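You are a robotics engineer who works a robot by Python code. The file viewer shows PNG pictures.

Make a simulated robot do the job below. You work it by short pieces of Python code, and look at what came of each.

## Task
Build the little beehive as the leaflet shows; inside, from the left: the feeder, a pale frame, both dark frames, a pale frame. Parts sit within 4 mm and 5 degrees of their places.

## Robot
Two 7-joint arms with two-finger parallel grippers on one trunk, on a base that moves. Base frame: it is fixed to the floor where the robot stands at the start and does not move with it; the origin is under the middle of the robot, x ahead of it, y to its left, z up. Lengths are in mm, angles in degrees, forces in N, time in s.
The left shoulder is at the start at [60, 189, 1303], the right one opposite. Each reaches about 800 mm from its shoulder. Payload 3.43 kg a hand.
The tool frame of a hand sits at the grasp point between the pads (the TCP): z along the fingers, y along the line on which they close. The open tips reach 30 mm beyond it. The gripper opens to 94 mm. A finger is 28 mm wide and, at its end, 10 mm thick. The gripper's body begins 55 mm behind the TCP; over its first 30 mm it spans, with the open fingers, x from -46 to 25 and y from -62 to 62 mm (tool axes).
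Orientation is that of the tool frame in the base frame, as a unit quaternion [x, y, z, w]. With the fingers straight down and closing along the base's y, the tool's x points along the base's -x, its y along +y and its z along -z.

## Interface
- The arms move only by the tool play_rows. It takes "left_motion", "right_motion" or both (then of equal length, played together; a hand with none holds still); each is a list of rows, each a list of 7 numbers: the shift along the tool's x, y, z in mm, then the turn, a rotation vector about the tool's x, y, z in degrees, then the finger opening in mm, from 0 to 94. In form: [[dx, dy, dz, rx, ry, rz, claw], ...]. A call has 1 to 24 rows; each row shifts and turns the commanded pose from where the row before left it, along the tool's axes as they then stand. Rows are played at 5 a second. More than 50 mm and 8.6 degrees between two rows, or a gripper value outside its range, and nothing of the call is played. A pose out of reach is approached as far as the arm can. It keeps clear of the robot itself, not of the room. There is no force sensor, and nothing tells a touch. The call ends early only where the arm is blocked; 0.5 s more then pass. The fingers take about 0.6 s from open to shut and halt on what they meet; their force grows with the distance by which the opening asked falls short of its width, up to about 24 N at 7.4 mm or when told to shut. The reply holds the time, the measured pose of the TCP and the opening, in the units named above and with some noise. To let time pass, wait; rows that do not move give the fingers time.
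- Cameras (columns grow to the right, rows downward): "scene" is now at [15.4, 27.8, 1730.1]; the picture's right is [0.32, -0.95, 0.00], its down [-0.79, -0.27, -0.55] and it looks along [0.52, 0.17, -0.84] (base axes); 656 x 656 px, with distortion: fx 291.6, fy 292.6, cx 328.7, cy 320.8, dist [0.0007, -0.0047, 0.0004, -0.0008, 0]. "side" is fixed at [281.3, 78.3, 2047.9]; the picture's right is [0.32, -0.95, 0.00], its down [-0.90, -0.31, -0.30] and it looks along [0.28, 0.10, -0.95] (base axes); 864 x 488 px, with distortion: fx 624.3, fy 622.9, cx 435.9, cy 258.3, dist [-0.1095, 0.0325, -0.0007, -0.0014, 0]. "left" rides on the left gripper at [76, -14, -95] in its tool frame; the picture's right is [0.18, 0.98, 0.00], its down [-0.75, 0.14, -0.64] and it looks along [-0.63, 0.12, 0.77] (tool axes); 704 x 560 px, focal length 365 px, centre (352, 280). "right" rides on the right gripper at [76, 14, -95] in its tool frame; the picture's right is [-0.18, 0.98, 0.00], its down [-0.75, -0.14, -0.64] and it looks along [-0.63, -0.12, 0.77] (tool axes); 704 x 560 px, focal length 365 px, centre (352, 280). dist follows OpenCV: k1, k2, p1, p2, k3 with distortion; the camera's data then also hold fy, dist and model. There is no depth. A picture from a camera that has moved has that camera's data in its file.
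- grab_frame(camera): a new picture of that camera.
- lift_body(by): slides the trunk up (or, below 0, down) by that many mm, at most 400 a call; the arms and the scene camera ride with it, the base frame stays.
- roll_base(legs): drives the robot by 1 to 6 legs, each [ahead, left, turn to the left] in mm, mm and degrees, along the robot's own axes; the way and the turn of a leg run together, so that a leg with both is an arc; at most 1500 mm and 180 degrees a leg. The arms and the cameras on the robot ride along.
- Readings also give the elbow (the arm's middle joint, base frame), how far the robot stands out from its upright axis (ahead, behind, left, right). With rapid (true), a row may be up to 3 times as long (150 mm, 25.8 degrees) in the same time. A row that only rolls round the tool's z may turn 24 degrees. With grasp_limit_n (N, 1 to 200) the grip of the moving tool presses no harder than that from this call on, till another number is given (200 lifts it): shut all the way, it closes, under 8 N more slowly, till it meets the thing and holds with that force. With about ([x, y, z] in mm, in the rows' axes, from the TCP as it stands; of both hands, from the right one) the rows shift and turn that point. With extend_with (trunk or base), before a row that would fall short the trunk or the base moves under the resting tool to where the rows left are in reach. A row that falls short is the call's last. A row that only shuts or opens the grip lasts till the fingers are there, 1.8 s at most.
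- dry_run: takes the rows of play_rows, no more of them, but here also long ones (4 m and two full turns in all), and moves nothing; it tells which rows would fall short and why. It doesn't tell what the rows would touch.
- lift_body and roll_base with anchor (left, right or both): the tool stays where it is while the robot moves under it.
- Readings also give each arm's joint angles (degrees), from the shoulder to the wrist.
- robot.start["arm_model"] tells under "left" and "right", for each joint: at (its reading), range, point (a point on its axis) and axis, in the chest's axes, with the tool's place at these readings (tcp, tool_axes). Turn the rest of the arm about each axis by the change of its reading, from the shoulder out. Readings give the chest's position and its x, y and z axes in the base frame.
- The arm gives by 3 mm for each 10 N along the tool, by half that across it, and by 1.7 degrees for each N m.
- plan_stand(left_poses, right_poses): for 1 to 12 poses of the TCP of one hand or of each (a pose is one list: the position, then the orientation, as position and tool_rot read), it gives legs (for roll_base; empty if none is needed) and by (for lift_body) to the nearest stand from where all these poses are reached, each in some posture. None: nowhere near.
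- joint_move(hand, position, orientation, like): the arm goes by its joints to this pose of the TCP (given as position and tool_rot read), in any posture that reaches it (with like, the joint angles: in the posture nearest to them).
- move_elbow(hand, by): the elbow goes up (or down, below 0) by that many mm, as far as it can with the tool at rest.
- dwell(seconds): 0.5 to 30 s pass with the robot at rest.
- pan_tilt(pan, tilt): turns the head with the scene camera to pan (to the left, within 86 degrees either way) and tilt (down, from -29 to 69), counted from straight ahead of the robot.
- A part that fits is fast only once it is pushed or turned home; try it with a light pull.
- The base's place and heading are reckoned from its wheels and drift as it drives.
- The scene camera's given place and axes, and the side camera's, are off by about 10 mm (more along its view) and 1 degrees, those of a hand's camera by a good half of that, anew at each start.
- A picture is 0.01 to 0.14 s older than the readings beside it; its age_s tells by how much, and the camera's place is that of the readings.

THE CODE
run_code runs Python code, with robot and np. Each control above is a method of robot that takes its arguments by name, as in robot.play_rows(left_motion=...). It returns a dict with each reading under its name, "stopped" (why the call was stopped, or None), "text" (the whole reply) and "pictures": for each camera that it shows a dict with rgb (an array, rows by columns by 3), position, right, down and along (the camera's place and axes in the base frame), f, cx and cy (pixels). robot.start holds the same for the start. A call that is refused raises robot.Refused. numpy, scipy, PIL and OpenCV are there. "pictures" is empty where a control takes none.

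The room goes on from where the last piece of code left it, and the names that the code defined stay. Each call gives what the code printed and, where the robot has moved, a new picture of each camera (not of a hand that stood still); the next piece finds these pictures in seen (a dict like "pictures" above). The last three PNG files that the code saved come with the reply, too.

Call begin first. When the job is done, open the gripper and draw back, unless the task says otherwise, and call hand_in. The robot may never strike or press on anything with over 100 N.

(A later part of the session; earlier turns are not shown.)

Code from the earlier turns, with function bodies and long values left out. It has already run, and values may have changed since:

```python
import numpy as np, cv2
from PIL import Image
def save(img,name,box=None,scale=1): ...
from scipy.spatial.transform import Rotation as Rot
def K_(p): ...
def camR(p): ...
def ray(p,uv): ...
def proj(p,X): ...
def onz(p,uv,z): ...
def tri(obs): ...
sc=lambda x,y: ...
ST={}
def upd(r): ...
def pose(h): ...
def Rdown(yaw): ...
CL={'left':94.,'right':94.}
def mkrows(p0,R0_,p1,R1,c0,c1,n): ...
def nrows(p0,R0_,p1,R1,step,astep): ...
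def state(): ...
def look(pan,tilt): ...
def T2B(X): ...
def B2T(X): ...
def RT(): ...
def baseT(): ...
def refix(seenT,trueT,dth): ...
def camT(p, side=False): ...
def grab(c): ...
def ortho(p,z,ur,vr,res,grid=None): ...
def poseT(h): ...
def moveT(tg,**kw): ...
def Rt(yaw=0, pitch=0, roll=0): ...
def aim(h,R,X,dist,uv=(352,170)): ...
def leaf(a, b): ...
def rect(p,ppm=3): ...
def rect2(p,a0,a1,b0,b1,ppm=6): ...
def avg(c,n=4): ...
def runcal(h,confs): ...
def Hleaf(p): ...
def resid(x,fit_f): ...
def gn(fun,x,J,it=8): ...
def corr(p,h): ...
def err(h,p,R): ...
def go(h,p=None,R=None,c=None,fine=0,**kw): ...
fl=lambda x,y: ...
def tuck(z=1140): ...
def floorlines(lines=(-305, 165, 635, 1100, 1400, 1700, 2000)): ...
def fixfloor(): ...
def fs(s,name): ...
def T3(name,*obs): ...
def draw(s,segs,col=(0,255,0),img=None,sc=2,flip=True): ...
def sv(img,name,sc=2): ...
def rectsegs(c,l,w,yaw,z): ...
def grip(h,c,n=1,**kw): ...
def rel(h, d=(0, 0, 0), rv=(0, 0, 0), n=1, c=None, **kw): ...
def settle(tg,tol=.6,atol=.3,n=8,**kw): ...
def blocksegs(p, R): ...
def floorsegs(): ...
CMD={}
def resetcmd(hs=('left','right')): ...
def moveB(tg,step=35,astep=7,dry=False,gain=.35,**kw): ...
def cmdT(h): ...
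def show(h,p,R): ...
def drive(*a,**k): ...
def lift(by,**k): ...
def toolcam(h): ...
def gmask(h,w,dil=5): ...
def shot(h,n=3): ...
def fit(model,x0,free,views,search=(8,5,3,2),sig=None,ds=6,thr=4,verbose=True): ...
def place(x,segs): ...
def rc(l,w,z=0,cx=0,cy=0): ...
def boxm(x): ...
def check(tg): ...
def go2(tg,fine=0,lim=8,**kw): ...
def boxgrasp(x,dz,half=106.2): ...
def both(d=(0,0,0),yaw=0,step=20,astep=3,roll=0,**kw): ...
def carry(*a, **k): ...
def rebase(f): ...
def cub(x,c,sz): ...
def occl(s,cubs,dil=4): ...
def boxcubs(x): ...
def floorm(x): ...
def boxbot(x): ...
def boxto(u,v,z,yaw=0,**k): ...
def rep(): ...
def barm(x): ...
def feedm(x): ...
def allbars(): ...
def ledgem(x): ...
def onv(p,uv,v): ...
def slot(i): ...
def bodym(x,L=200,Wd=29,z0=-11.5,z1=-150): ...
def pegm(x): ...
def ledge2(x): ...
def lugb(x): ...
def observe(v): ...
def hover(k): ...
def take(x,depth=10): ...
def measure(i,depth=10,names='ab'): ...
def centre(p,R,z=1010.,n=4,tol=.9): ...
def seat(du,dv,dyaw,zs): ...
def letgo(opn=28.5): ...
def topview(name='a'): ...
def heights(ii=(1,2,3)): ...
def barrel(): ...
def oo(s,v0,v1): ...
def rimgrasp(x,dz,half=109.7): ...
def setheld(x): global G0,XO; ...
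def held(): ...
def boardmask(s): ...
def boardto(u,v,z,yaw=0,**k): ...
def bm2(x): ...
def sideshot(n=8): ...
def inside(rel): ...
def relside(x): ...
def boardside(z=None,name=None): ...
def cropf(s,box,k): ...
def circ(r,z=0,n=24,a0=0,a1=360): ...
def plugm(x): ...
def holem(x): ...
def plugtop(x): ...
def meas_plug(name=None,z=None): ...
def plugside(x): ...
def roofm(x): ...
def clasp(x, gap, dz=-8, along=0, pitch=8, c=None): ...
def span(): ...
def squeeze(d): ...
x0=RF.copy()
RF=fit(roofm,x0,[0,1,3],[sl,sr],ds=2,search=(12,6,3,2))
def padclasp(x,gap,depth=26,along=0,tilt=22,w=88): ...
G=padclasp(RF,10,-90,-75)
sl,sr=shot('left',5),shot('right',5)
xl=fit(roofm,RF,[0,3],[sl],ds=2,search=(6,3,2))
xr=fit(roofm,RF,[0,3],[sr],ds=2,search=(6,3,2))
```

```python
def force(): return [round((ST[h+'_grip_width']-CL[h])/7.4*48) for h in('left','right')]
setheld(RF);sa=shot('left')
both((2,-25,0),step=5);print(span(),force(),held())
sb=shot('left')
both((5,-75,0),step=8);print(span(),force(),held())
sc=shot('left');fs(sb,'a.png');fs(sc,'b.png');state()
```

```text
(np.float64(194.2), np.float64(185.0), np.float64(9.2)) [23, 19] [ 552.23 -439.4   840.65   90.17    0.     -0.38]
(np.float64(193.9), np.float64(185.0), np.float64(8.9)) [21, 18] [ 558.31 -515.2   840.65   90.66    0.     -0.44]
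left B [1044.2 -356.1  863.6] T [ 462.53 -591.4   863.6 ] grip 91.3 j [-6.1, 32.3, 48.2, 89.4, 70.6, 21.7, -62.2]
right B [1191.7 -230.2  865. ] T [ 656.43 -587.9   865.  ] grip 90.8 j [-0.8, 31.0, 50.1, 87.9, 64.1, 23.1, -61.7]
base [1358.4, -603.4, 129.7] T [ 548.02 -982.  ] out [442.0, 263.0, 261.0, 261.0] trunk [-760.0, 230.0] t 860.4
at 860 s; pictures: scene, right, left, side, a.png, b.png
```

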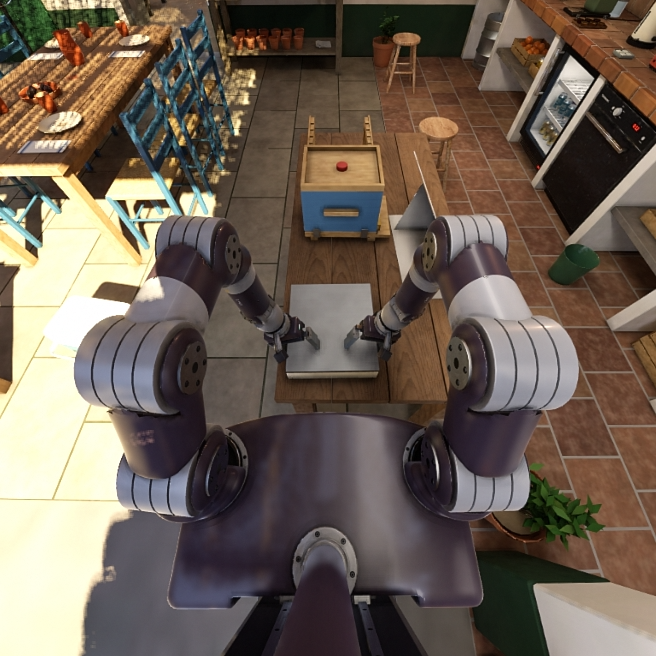

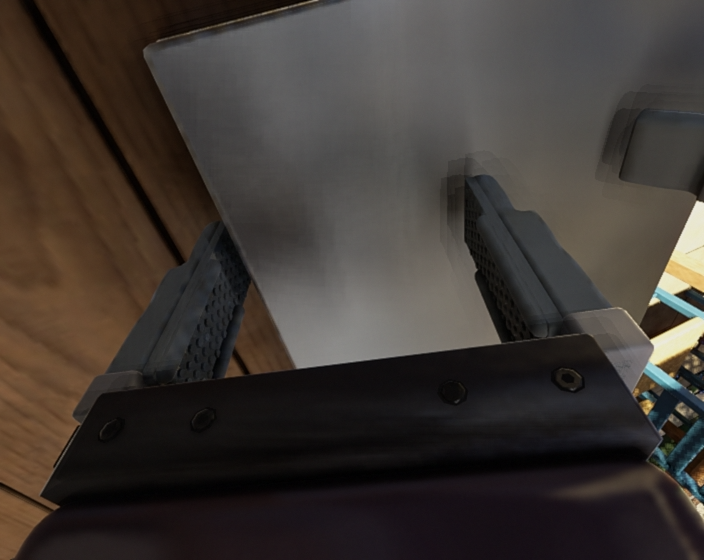

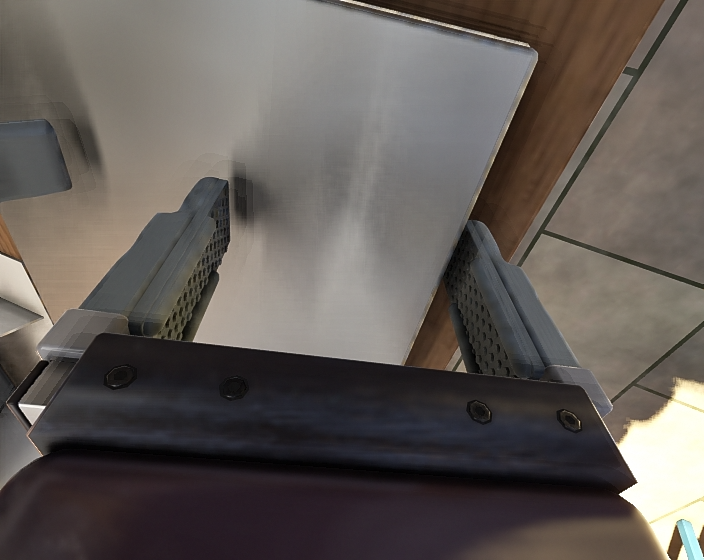

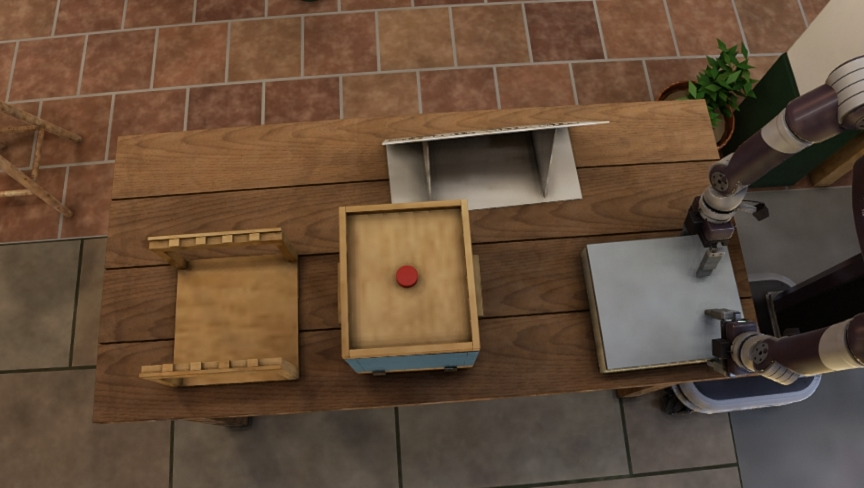

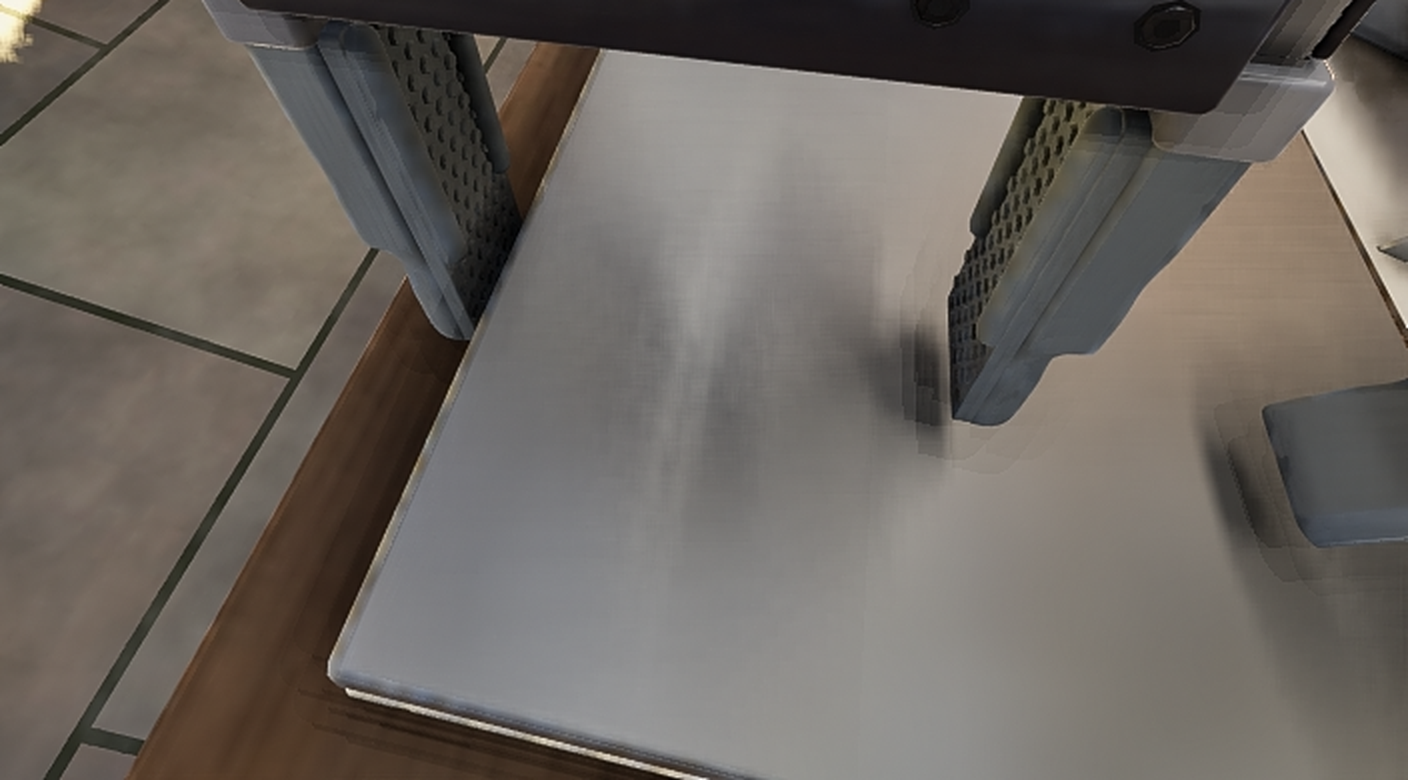

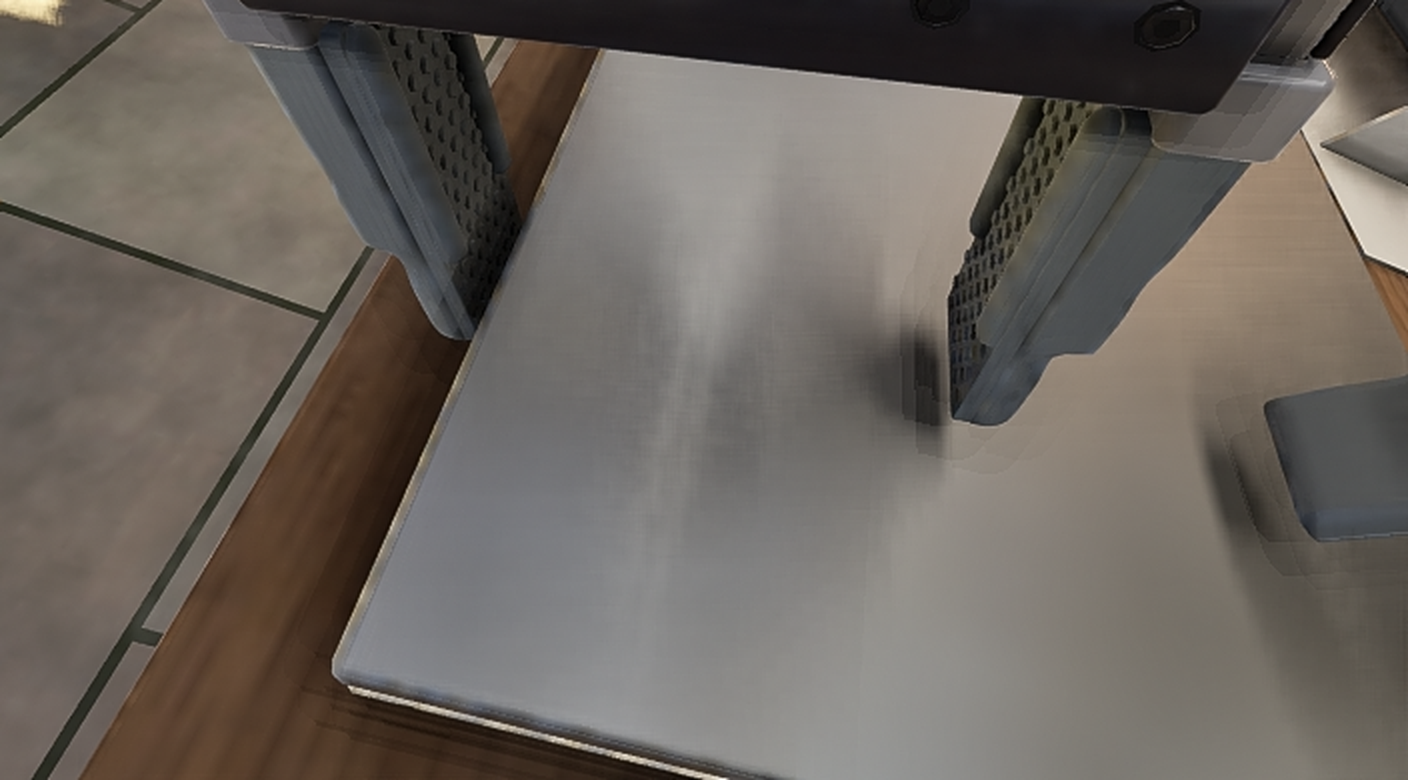

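```python
RF[:4]=held()[:4];RF[2]=840
squeeze(-8);squeeze(-7);print(span(),force())
both((0,0,130),step=25)
go2({'left':([450,-670,1020],Rt(90),88),'right':([665,-670,1020],Rt(90),88)})
V=[shot('left',5),shot('right',5)]
go2({'left':([450,-570,1030],Rt(90,5),88),'right':([665,-570,1030],Rt(90,5),88)})
V+=[shot('left',5),shot('right',5)]
def roofm2(x): return place(x,[((x[6]/2,-x[7]/2,0),(x[6]/2,x[7]/2,0))]+[((-x[6]/2,sg*x[7]/2,0),(x[6]/2,sg*x[7]/2,0)) for sg in(1,-1)]+[((-x[6]/2,-x[7]/2,-11),(-x[6]/2,x[7]/2,-11)),((-x[6]/2,-x[7]/2,0),(-x[6]/2,x[7]/2,0))])
x=fit(roofm2,RF,[0,1,2,3,6,7],V,ds=2,search=(4,2,1.5))
sv(draw(V[0],roofm2(x)),'a.png');sv(draw(V[2],roofm2(x)),'b.png');sv(draw(V[3],roofm2(x)),'c.png')
```

```text
(np.float64(217.4), np.float64(215.0), np.float64(2.4)) [2, 2]
fit [ 558.37 -513.74  839.37   90.78    0.      0.    303.94  259.99] n 1416 inl 1202 med 0.38
at 868 s; pictures: scene, right, left, side, a.png, b.png, c.png
```

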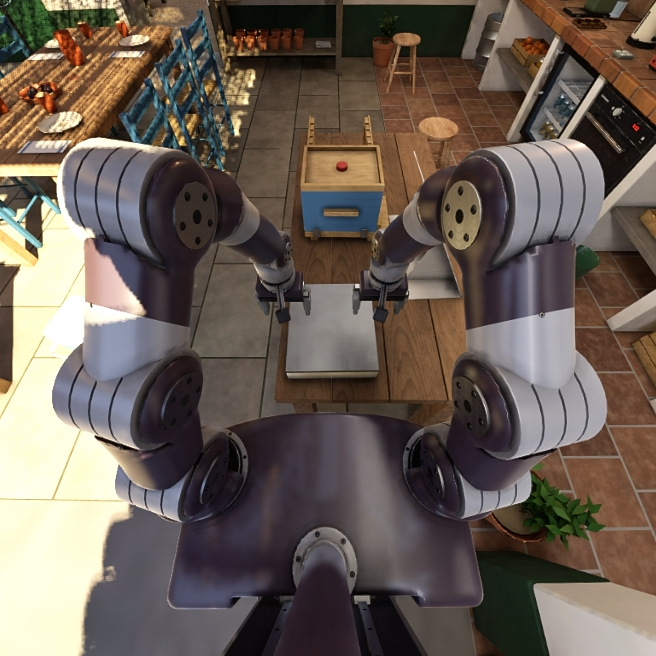

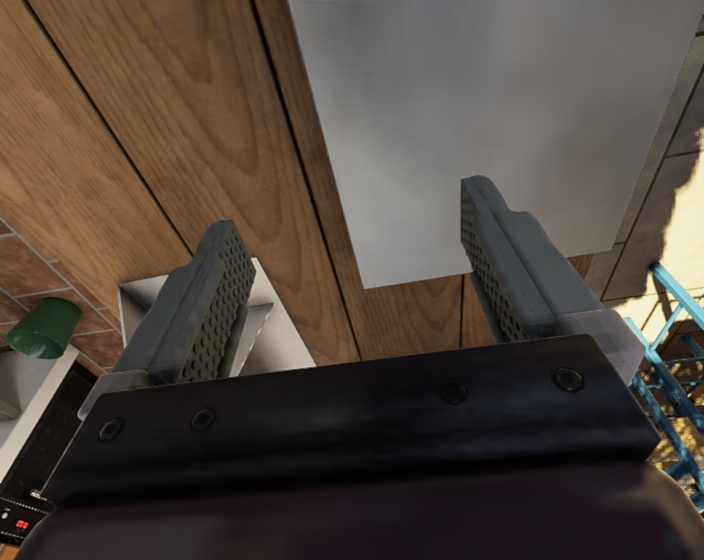

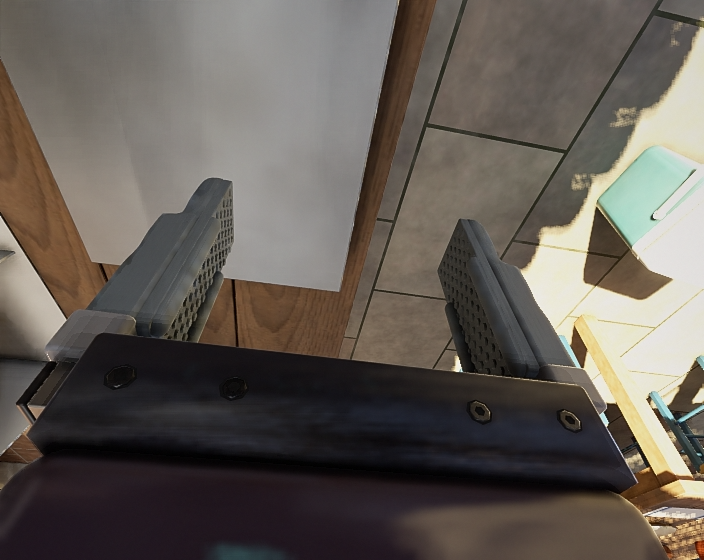

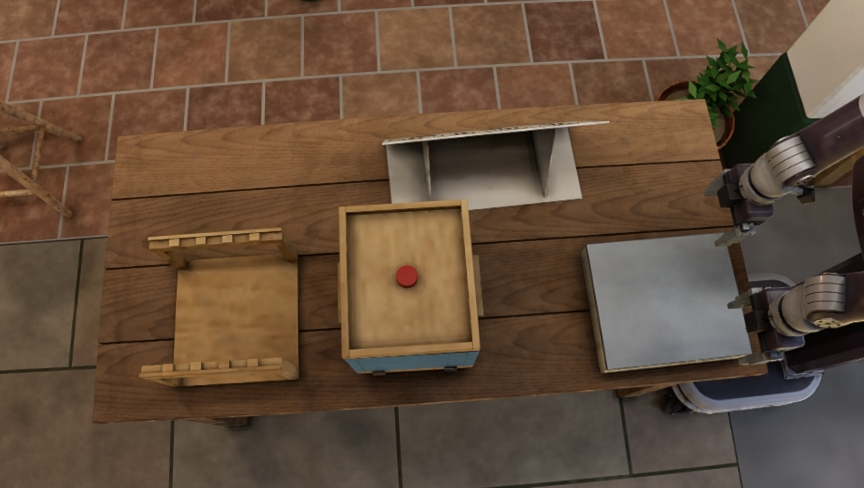

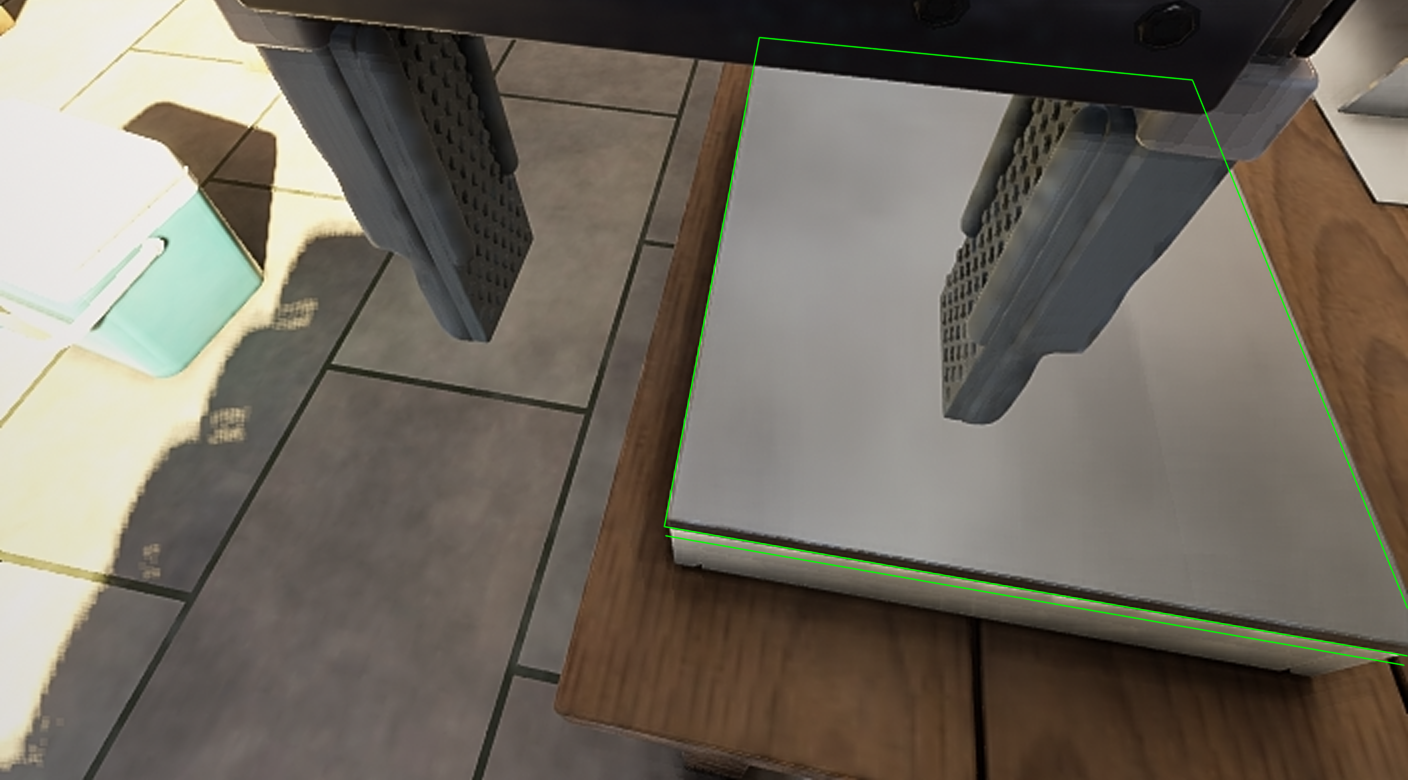

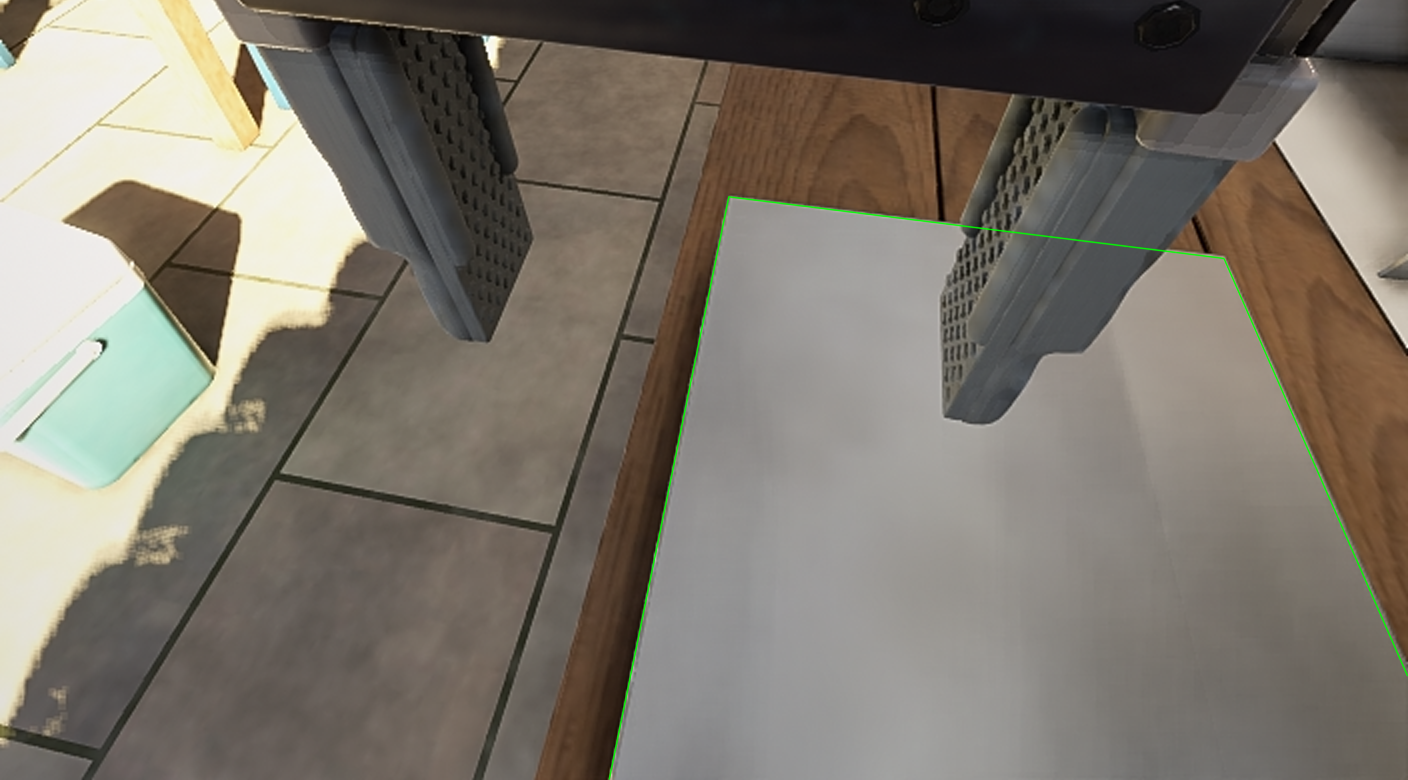

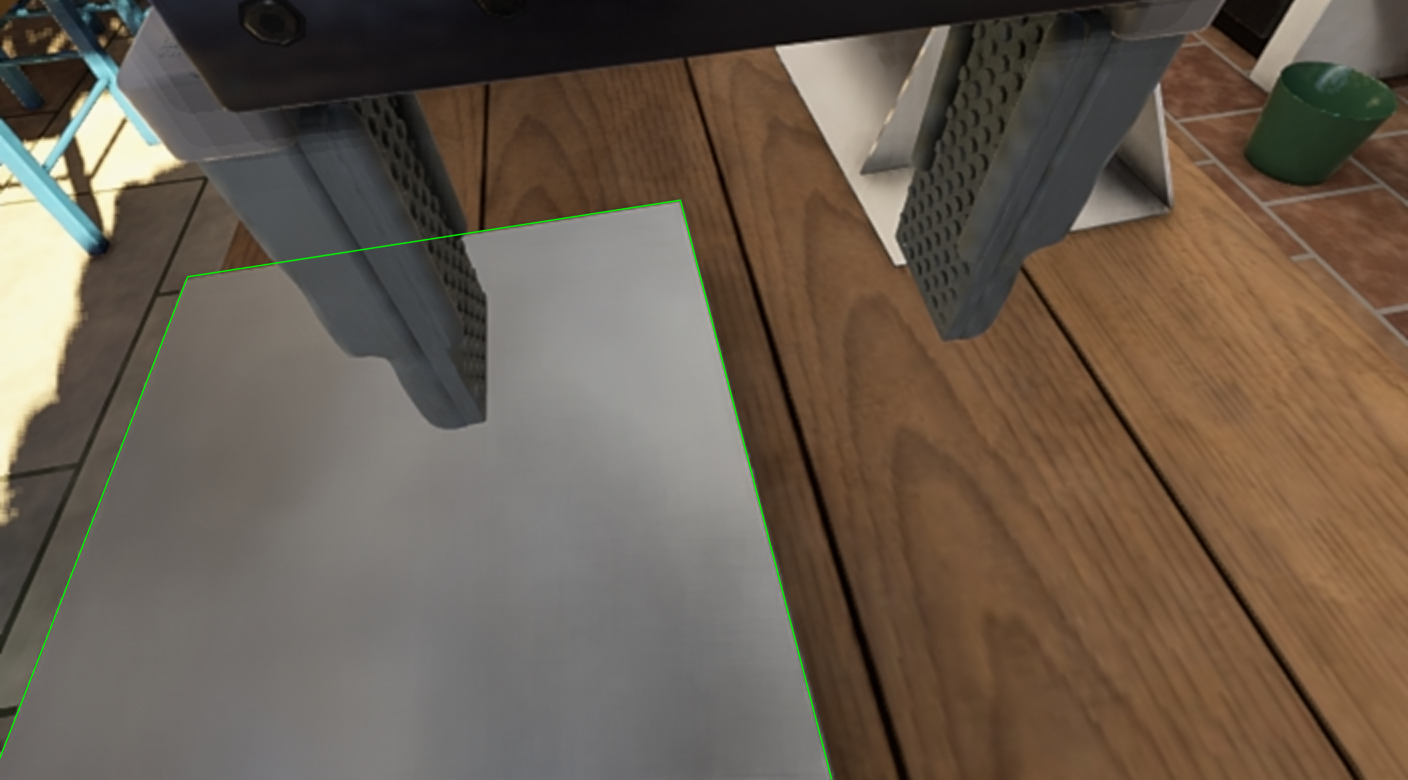

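```python
RF=np.r_[558.4,-511.7,839.5,90.78,0,0,300,260]
go2(padclasp(RF,9,-80,0,w=86))
go2(padclasp(RF,8,-12,0,w=86),fine=1,step=20)
go2(padclasp(RF,6,24,0,w=86),fine=1,step=10)
print(span())
for i in range(12):
    sp=squeeze(2.5 if i<3 else 1.5);print(i,[float(a) for a in sp],force())
    if np.mean(force())>=30: break
setheld(RF);g0={h:shot(h,5) for h in('left','right')};sd0=shot('scene',4)
both((0,0,8),step=2);print(span(),force(),held())
g1={h:shot(h,5) for h in('left','right')}
fs(g0['left'],'a.png');fs(g1['left'],'b.png');state()
```

```text
(np.float64(214.9), np.float64(215.3), np.float64(-0.4))
0 [211.4, 210.3, 1.2] [-3, 1]
1 [207.6, 205.3, 2.4] [-3, 1]
2 [200.4, 200.3, 0.1] [-4, 1]
3 [198.6, 197.3, 1.4] [3, 5]
4 [198.4, 194.3, 4.1] [8, 9]
5 [197.7, 191.3, 6.4] [12, 10]
6 [196.5, 188.3, 8.2] [17, 18]
7 [194.2, 185.3, 8.9] [23, 27]
8 [192.9, 182.3, 10.6] [28, 33]
(np.float64(193.1), np.float64(182.3), np.float64(10.8)) [28, 33] [ 558.18 -511.58  845.     91.08    0.     -0.83]
left B [ 993.9 -295.6  863.8] T [ 462.14 -512.72  863.8 ] grip 90.3 j [-5.2, 50.2, 25.7, 85.0, 51.6, 25.9, -42.5]
right B [1140.7 -170.2  866.9] T [ 655.17 -509.16  866.9 ] grip 91.1 j [-0.8, 49.1, 28.0, 83.0, 48.1, 27.9, -44.2]
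base [1358.4, -603.4, 129.7] T [ 548.02 -982.  ] out [525.0, 263.0, 260.0, 261.0] trunk [-769.0, 221.0] t 879.8
at 880 s; pictures: scene, right, left, side, a.png, b.png
```

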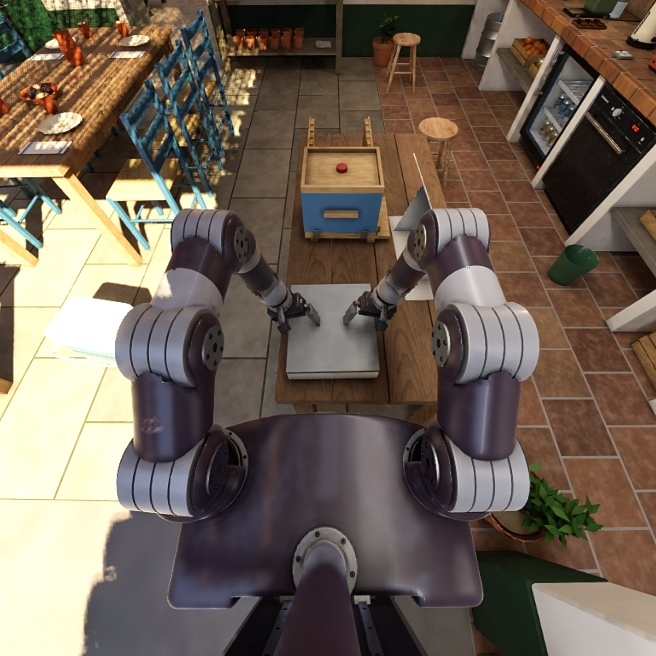

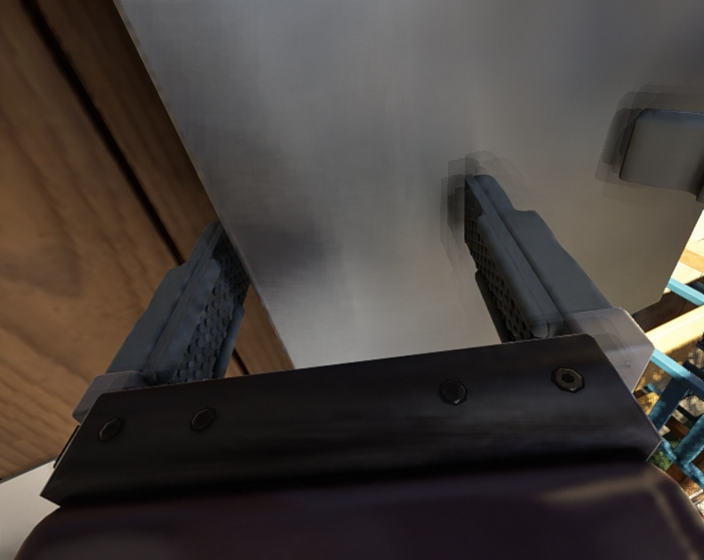

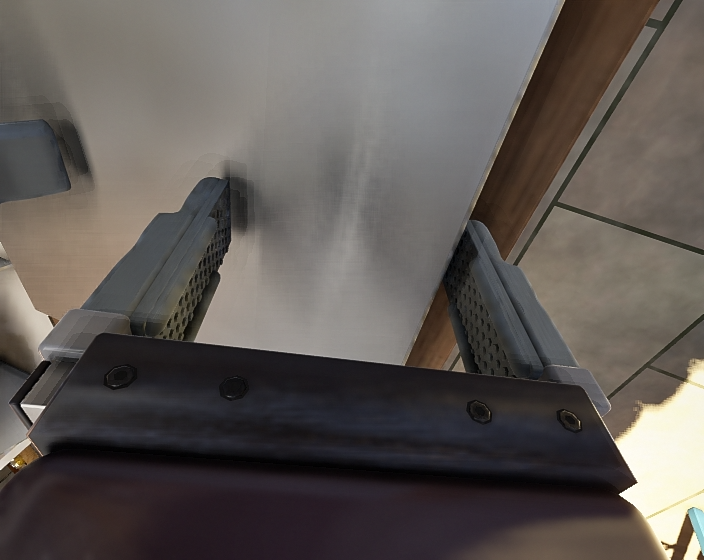

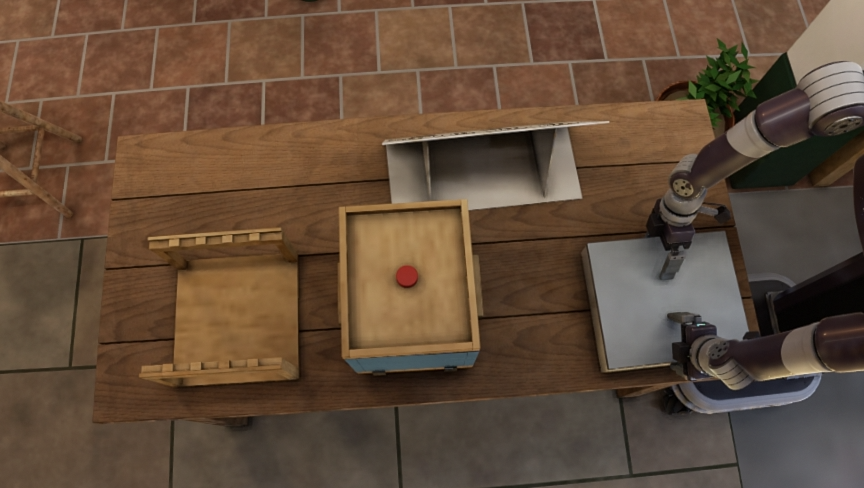

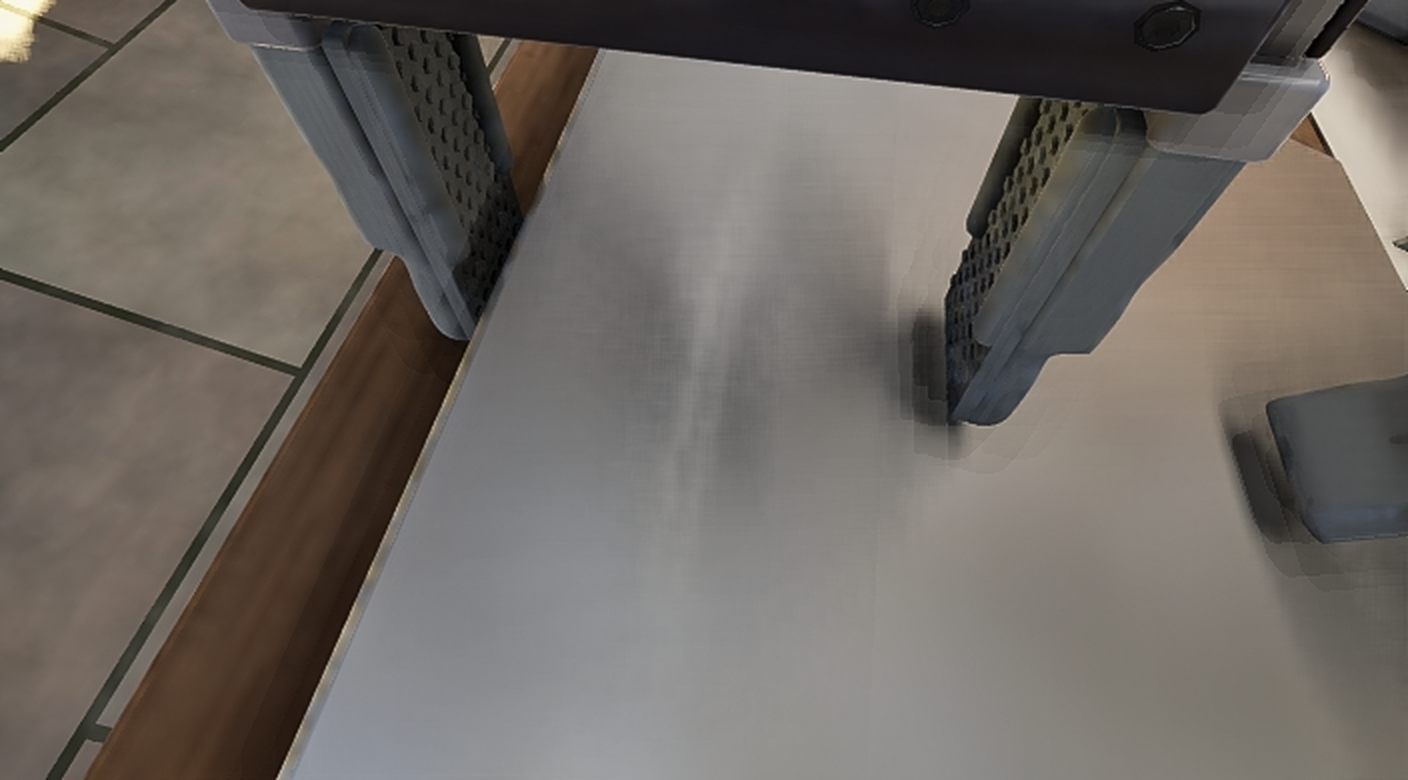

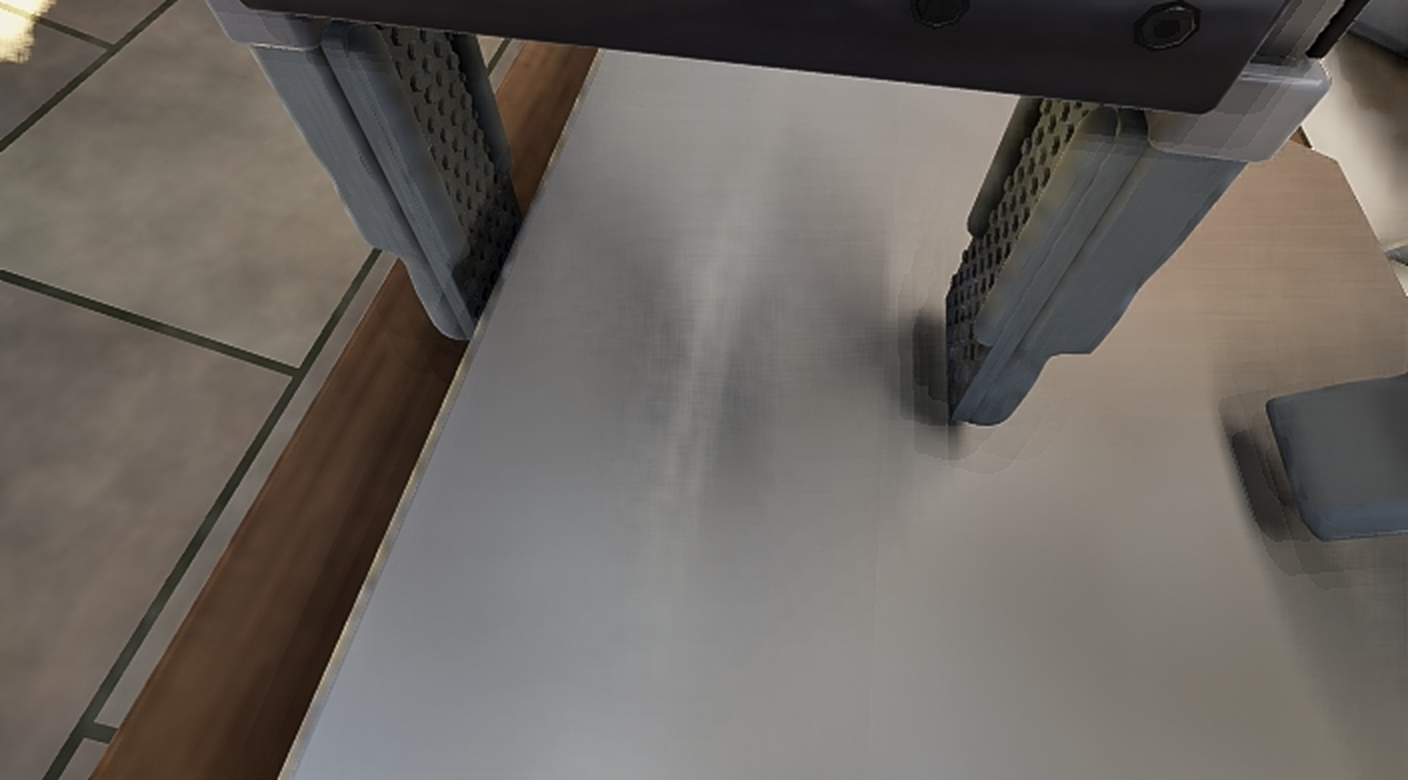

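```python
def keep(f):
    off={h:(pose(h)[1].inv().apply(CMD[h][0]-pose(h)[0]),pose(h)[1].inv()*CMD[h][1]) for h in CMD}
    r=upd(f())
    for h in CMD: p,R=pose(h);CMD[h]=(p+R.apply(off[h][0]),R*off[h][1])
    return r
def corner(name=None):
    S={h:shot(h,4) for h in('left','right')};h=held()
    x=np.r_[h[:4],0,h[5],300,260]
    M=[S['left'],S['right']]
    x=fit(roofm,x,[2,4,5],M,ds=2,search=(5,3,2),verbose=False)
    print('roof rel z %.1f pitch %.2f roll %.2f'%(x[2]-h[2],x[4],x[5]),'force',force(),'span',float(span()[0]),'held',h[:4])
    if name:
        a=Image.fromarray(S['left']['rgb'][::-1,::-1].copy()).crop((604,190,704,340)).resize((400,600),Image.BICUBIC);b=Image.fromarray(S['right']['rgb'][::-1,::-1].copy()).crop((0,190,100,340)).resize((400,600),Image.BICUBIC)
        J=Image.new('RGB',(800,600));J.paste(a,(0,0));J.paste(b,(400,0));J.save(name)
    return x
both((0,0,5),step=3)
corner('a.png')
keep(lambda:robot.dwell(seconds=12));corner()
keep(lambda:robot.lift_body(by=5.));corner()
keep(lambda:robot.roll_base(legs=[[-12.,0.,0.]]));corner('b.png');state()
```

```text
roof rel z -0.6 pitch -0.55 roll -0.06 force [27, 32] span 193.1 held [ 558.22 -511.68  851.2    90.81]
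roof rel z -0.6 pitch -0.53 roll -0.07 force [27, 32] span 193.1 held [ 558.22 -511.68  851.1    90.81]
roof rel z 0.3 pitch -0.16 roll -0.55 force [27, 32] span 193.7 held [ 556.72 -512.39  855.3    90.57]
roof rel z 4.4 pitch 1.65 roll -0.83 force [27, 32] span 194.4 held [ 557.75 -523.99  855.35   91.03]
left B [1000.9 -305.8  875.2] T [ 461.06 -525.04  875.2 ] grip 90.2 j [-5.1, 49.4, 25.3, 85.8, 50.9, 26.2, -41.8]
right B [1148.8 -179.7  876.2] T [ 655.39 -521.65  876.2 ] grip 91.0 j [-0.8, 48.1, 27.7, 83.9, 47.6, 28.2, -43.6]
base [1366.3, -610.8, 129.9] T [ 549.42 -992.73] out [524.0, 260.0, 260.0, 261.0] trunk [-773.0, 217.0] t 894.6
at 895 s; pictures: scene, right, left, side, a.png, b.png
```

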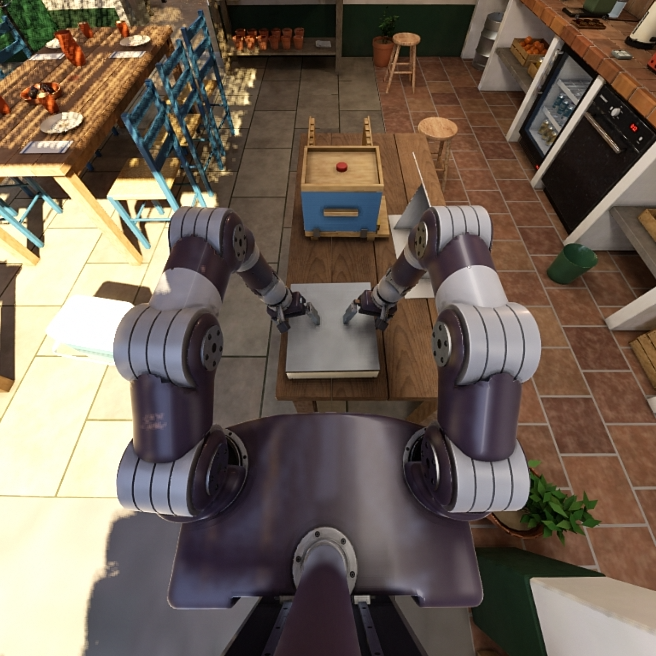

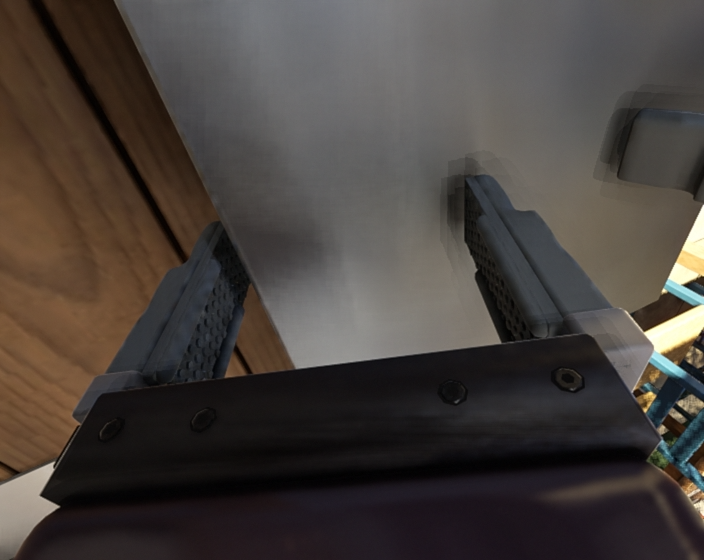

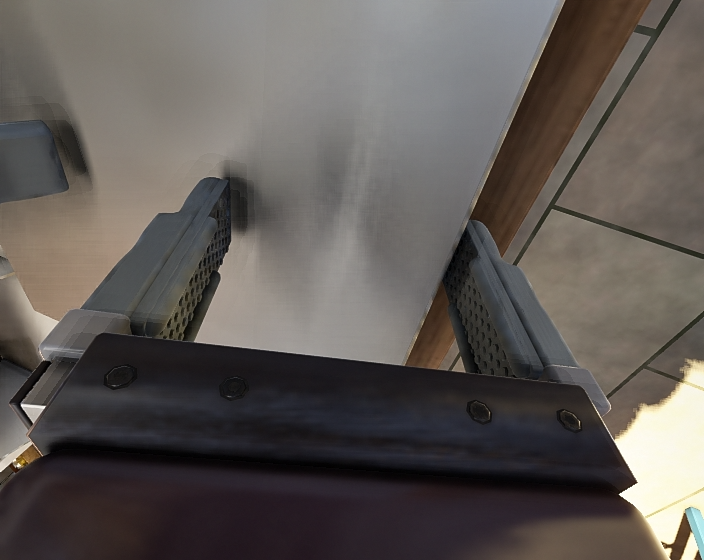

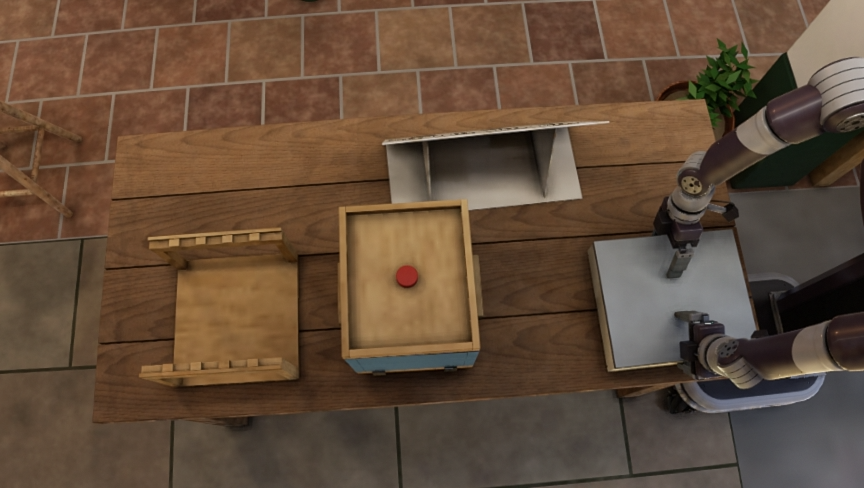

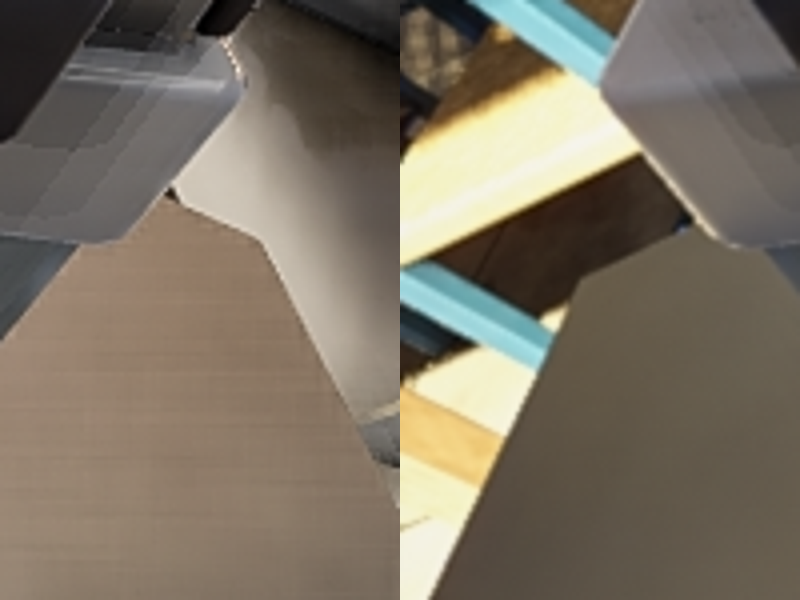

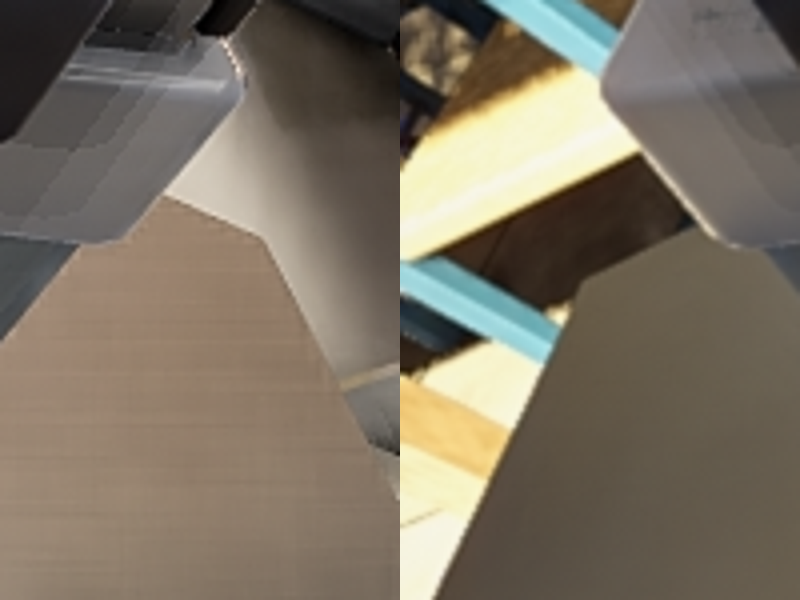

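```python
both((0,-35,10),step=5);corner()
both((0,0,45),step=6);corner()
keep(lambda:robot.lift_body(by=205.));corner('a.png');state()
```

```text
roof rel z 2.1 pitch 0.55 roll -0.54 force [28, 33] span 193.4 held [ 557.87 -557.44  864.8    91.09]
roof rel z 3.8 pitch 1.49 roll -0.58 force [27, 30] span 194.6 held [ 559.   -559.14  910.45   91.09]
roof rel z 5.2 pitch -0.38 roll -2.82 force [27, 30] span 195.2 held [ 557.64 -558.28 1115.25   91.15]
left B [1022.4 -332.8 1135.4] T [ 460.51 -559.55 1135.4 ] grip 90.1 j [-5.5, 36.2, 26.8, 98.3, 52.5, 25.8, -43.3]
right B [1170.7 -205.8 1135.8] T [ 655.72 -555.72 1135.8 ] grip 90.7 j [-0.8, 34.9, 29.1, 96.4, 48.8, 27.8, -44.9]
base [1366.2, -610.8, 129.9] T [ 549.34 -992.67] out [490.0, 260.0, 260.0, 261.0] trunk [-978.0, 12.0] t 901.8
at 902 s; pictures: scene, right, left, side, a.png
```

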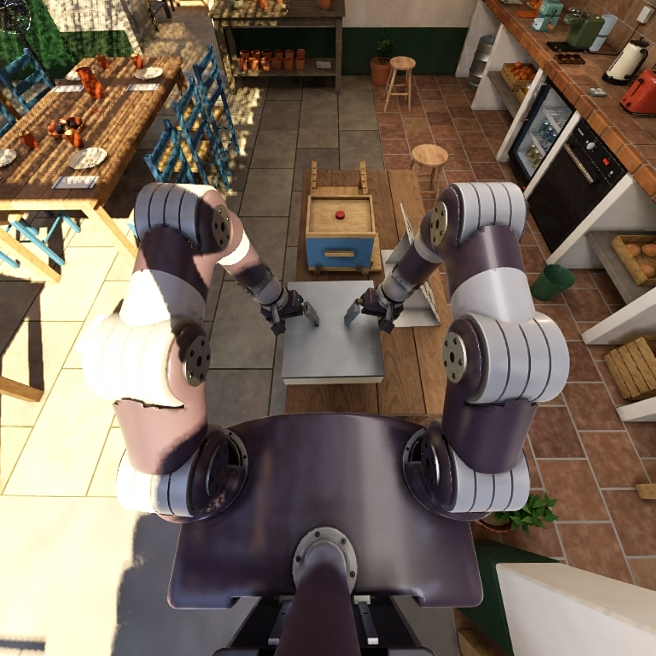

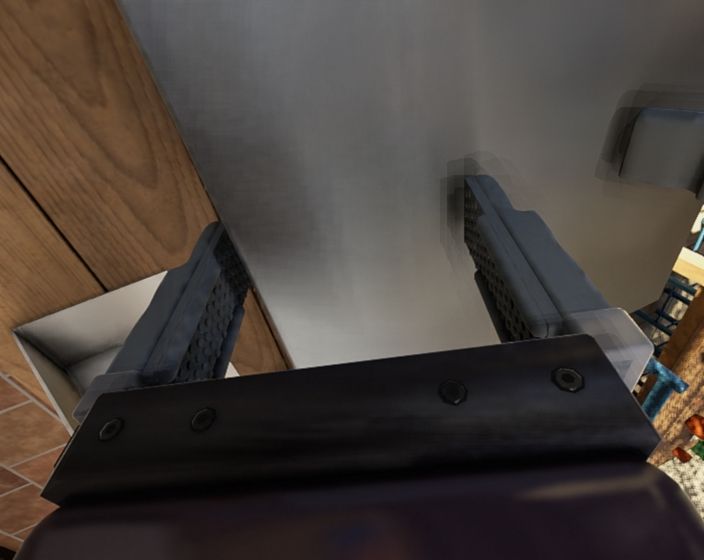

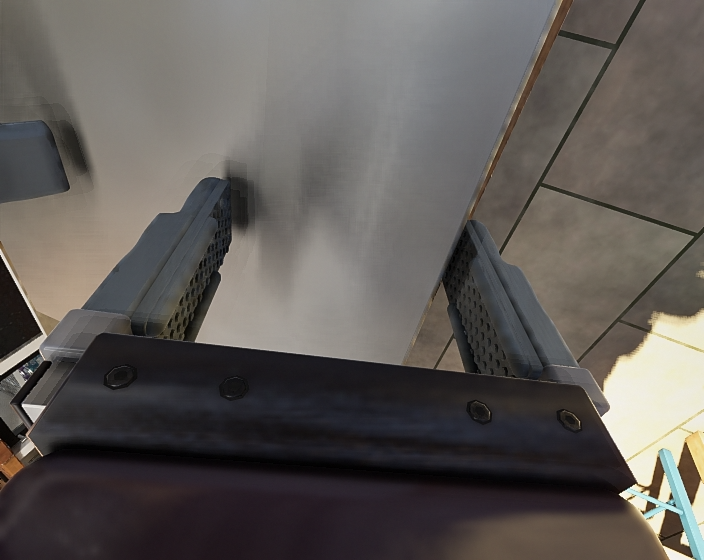

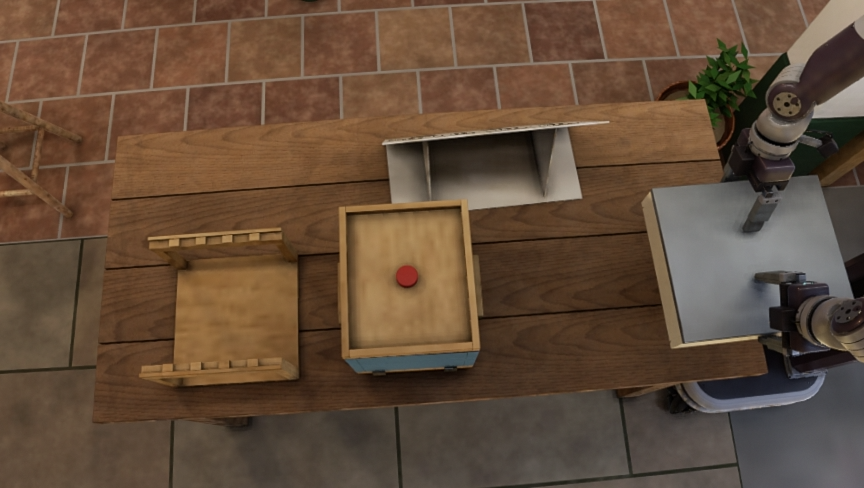

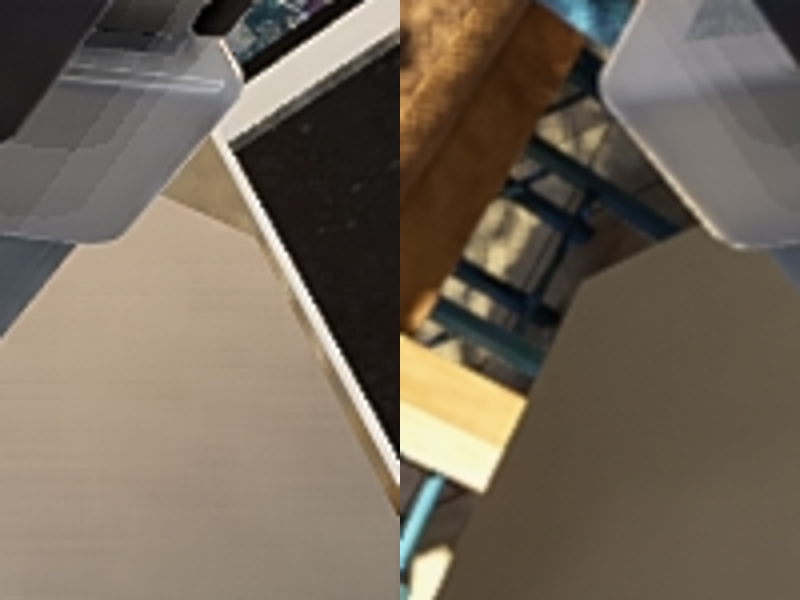

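```python
carry(545,-1060);print(force(),span())
carry(200,-1060);print(force(),span())
corner('a.png')
```

```text
base T [  541.98 -1059.53    90.65]
[27, 31] (np.float64(192.9), np.float64(181.9), np.float64(11.0))
base T [  203.59 -1057.17    91.15]
[27, 31] (np.float64(193.4), np.float64(182.4), np.float64(11.0))
roof rel z -1.8 pitch -1.16 roll -0.14 force [27, 31] span 193.4 held [ 209.31 -625.45 1115.7    91.7 ]
at 917 s; pictures: scene, right, left, side, a.png
```

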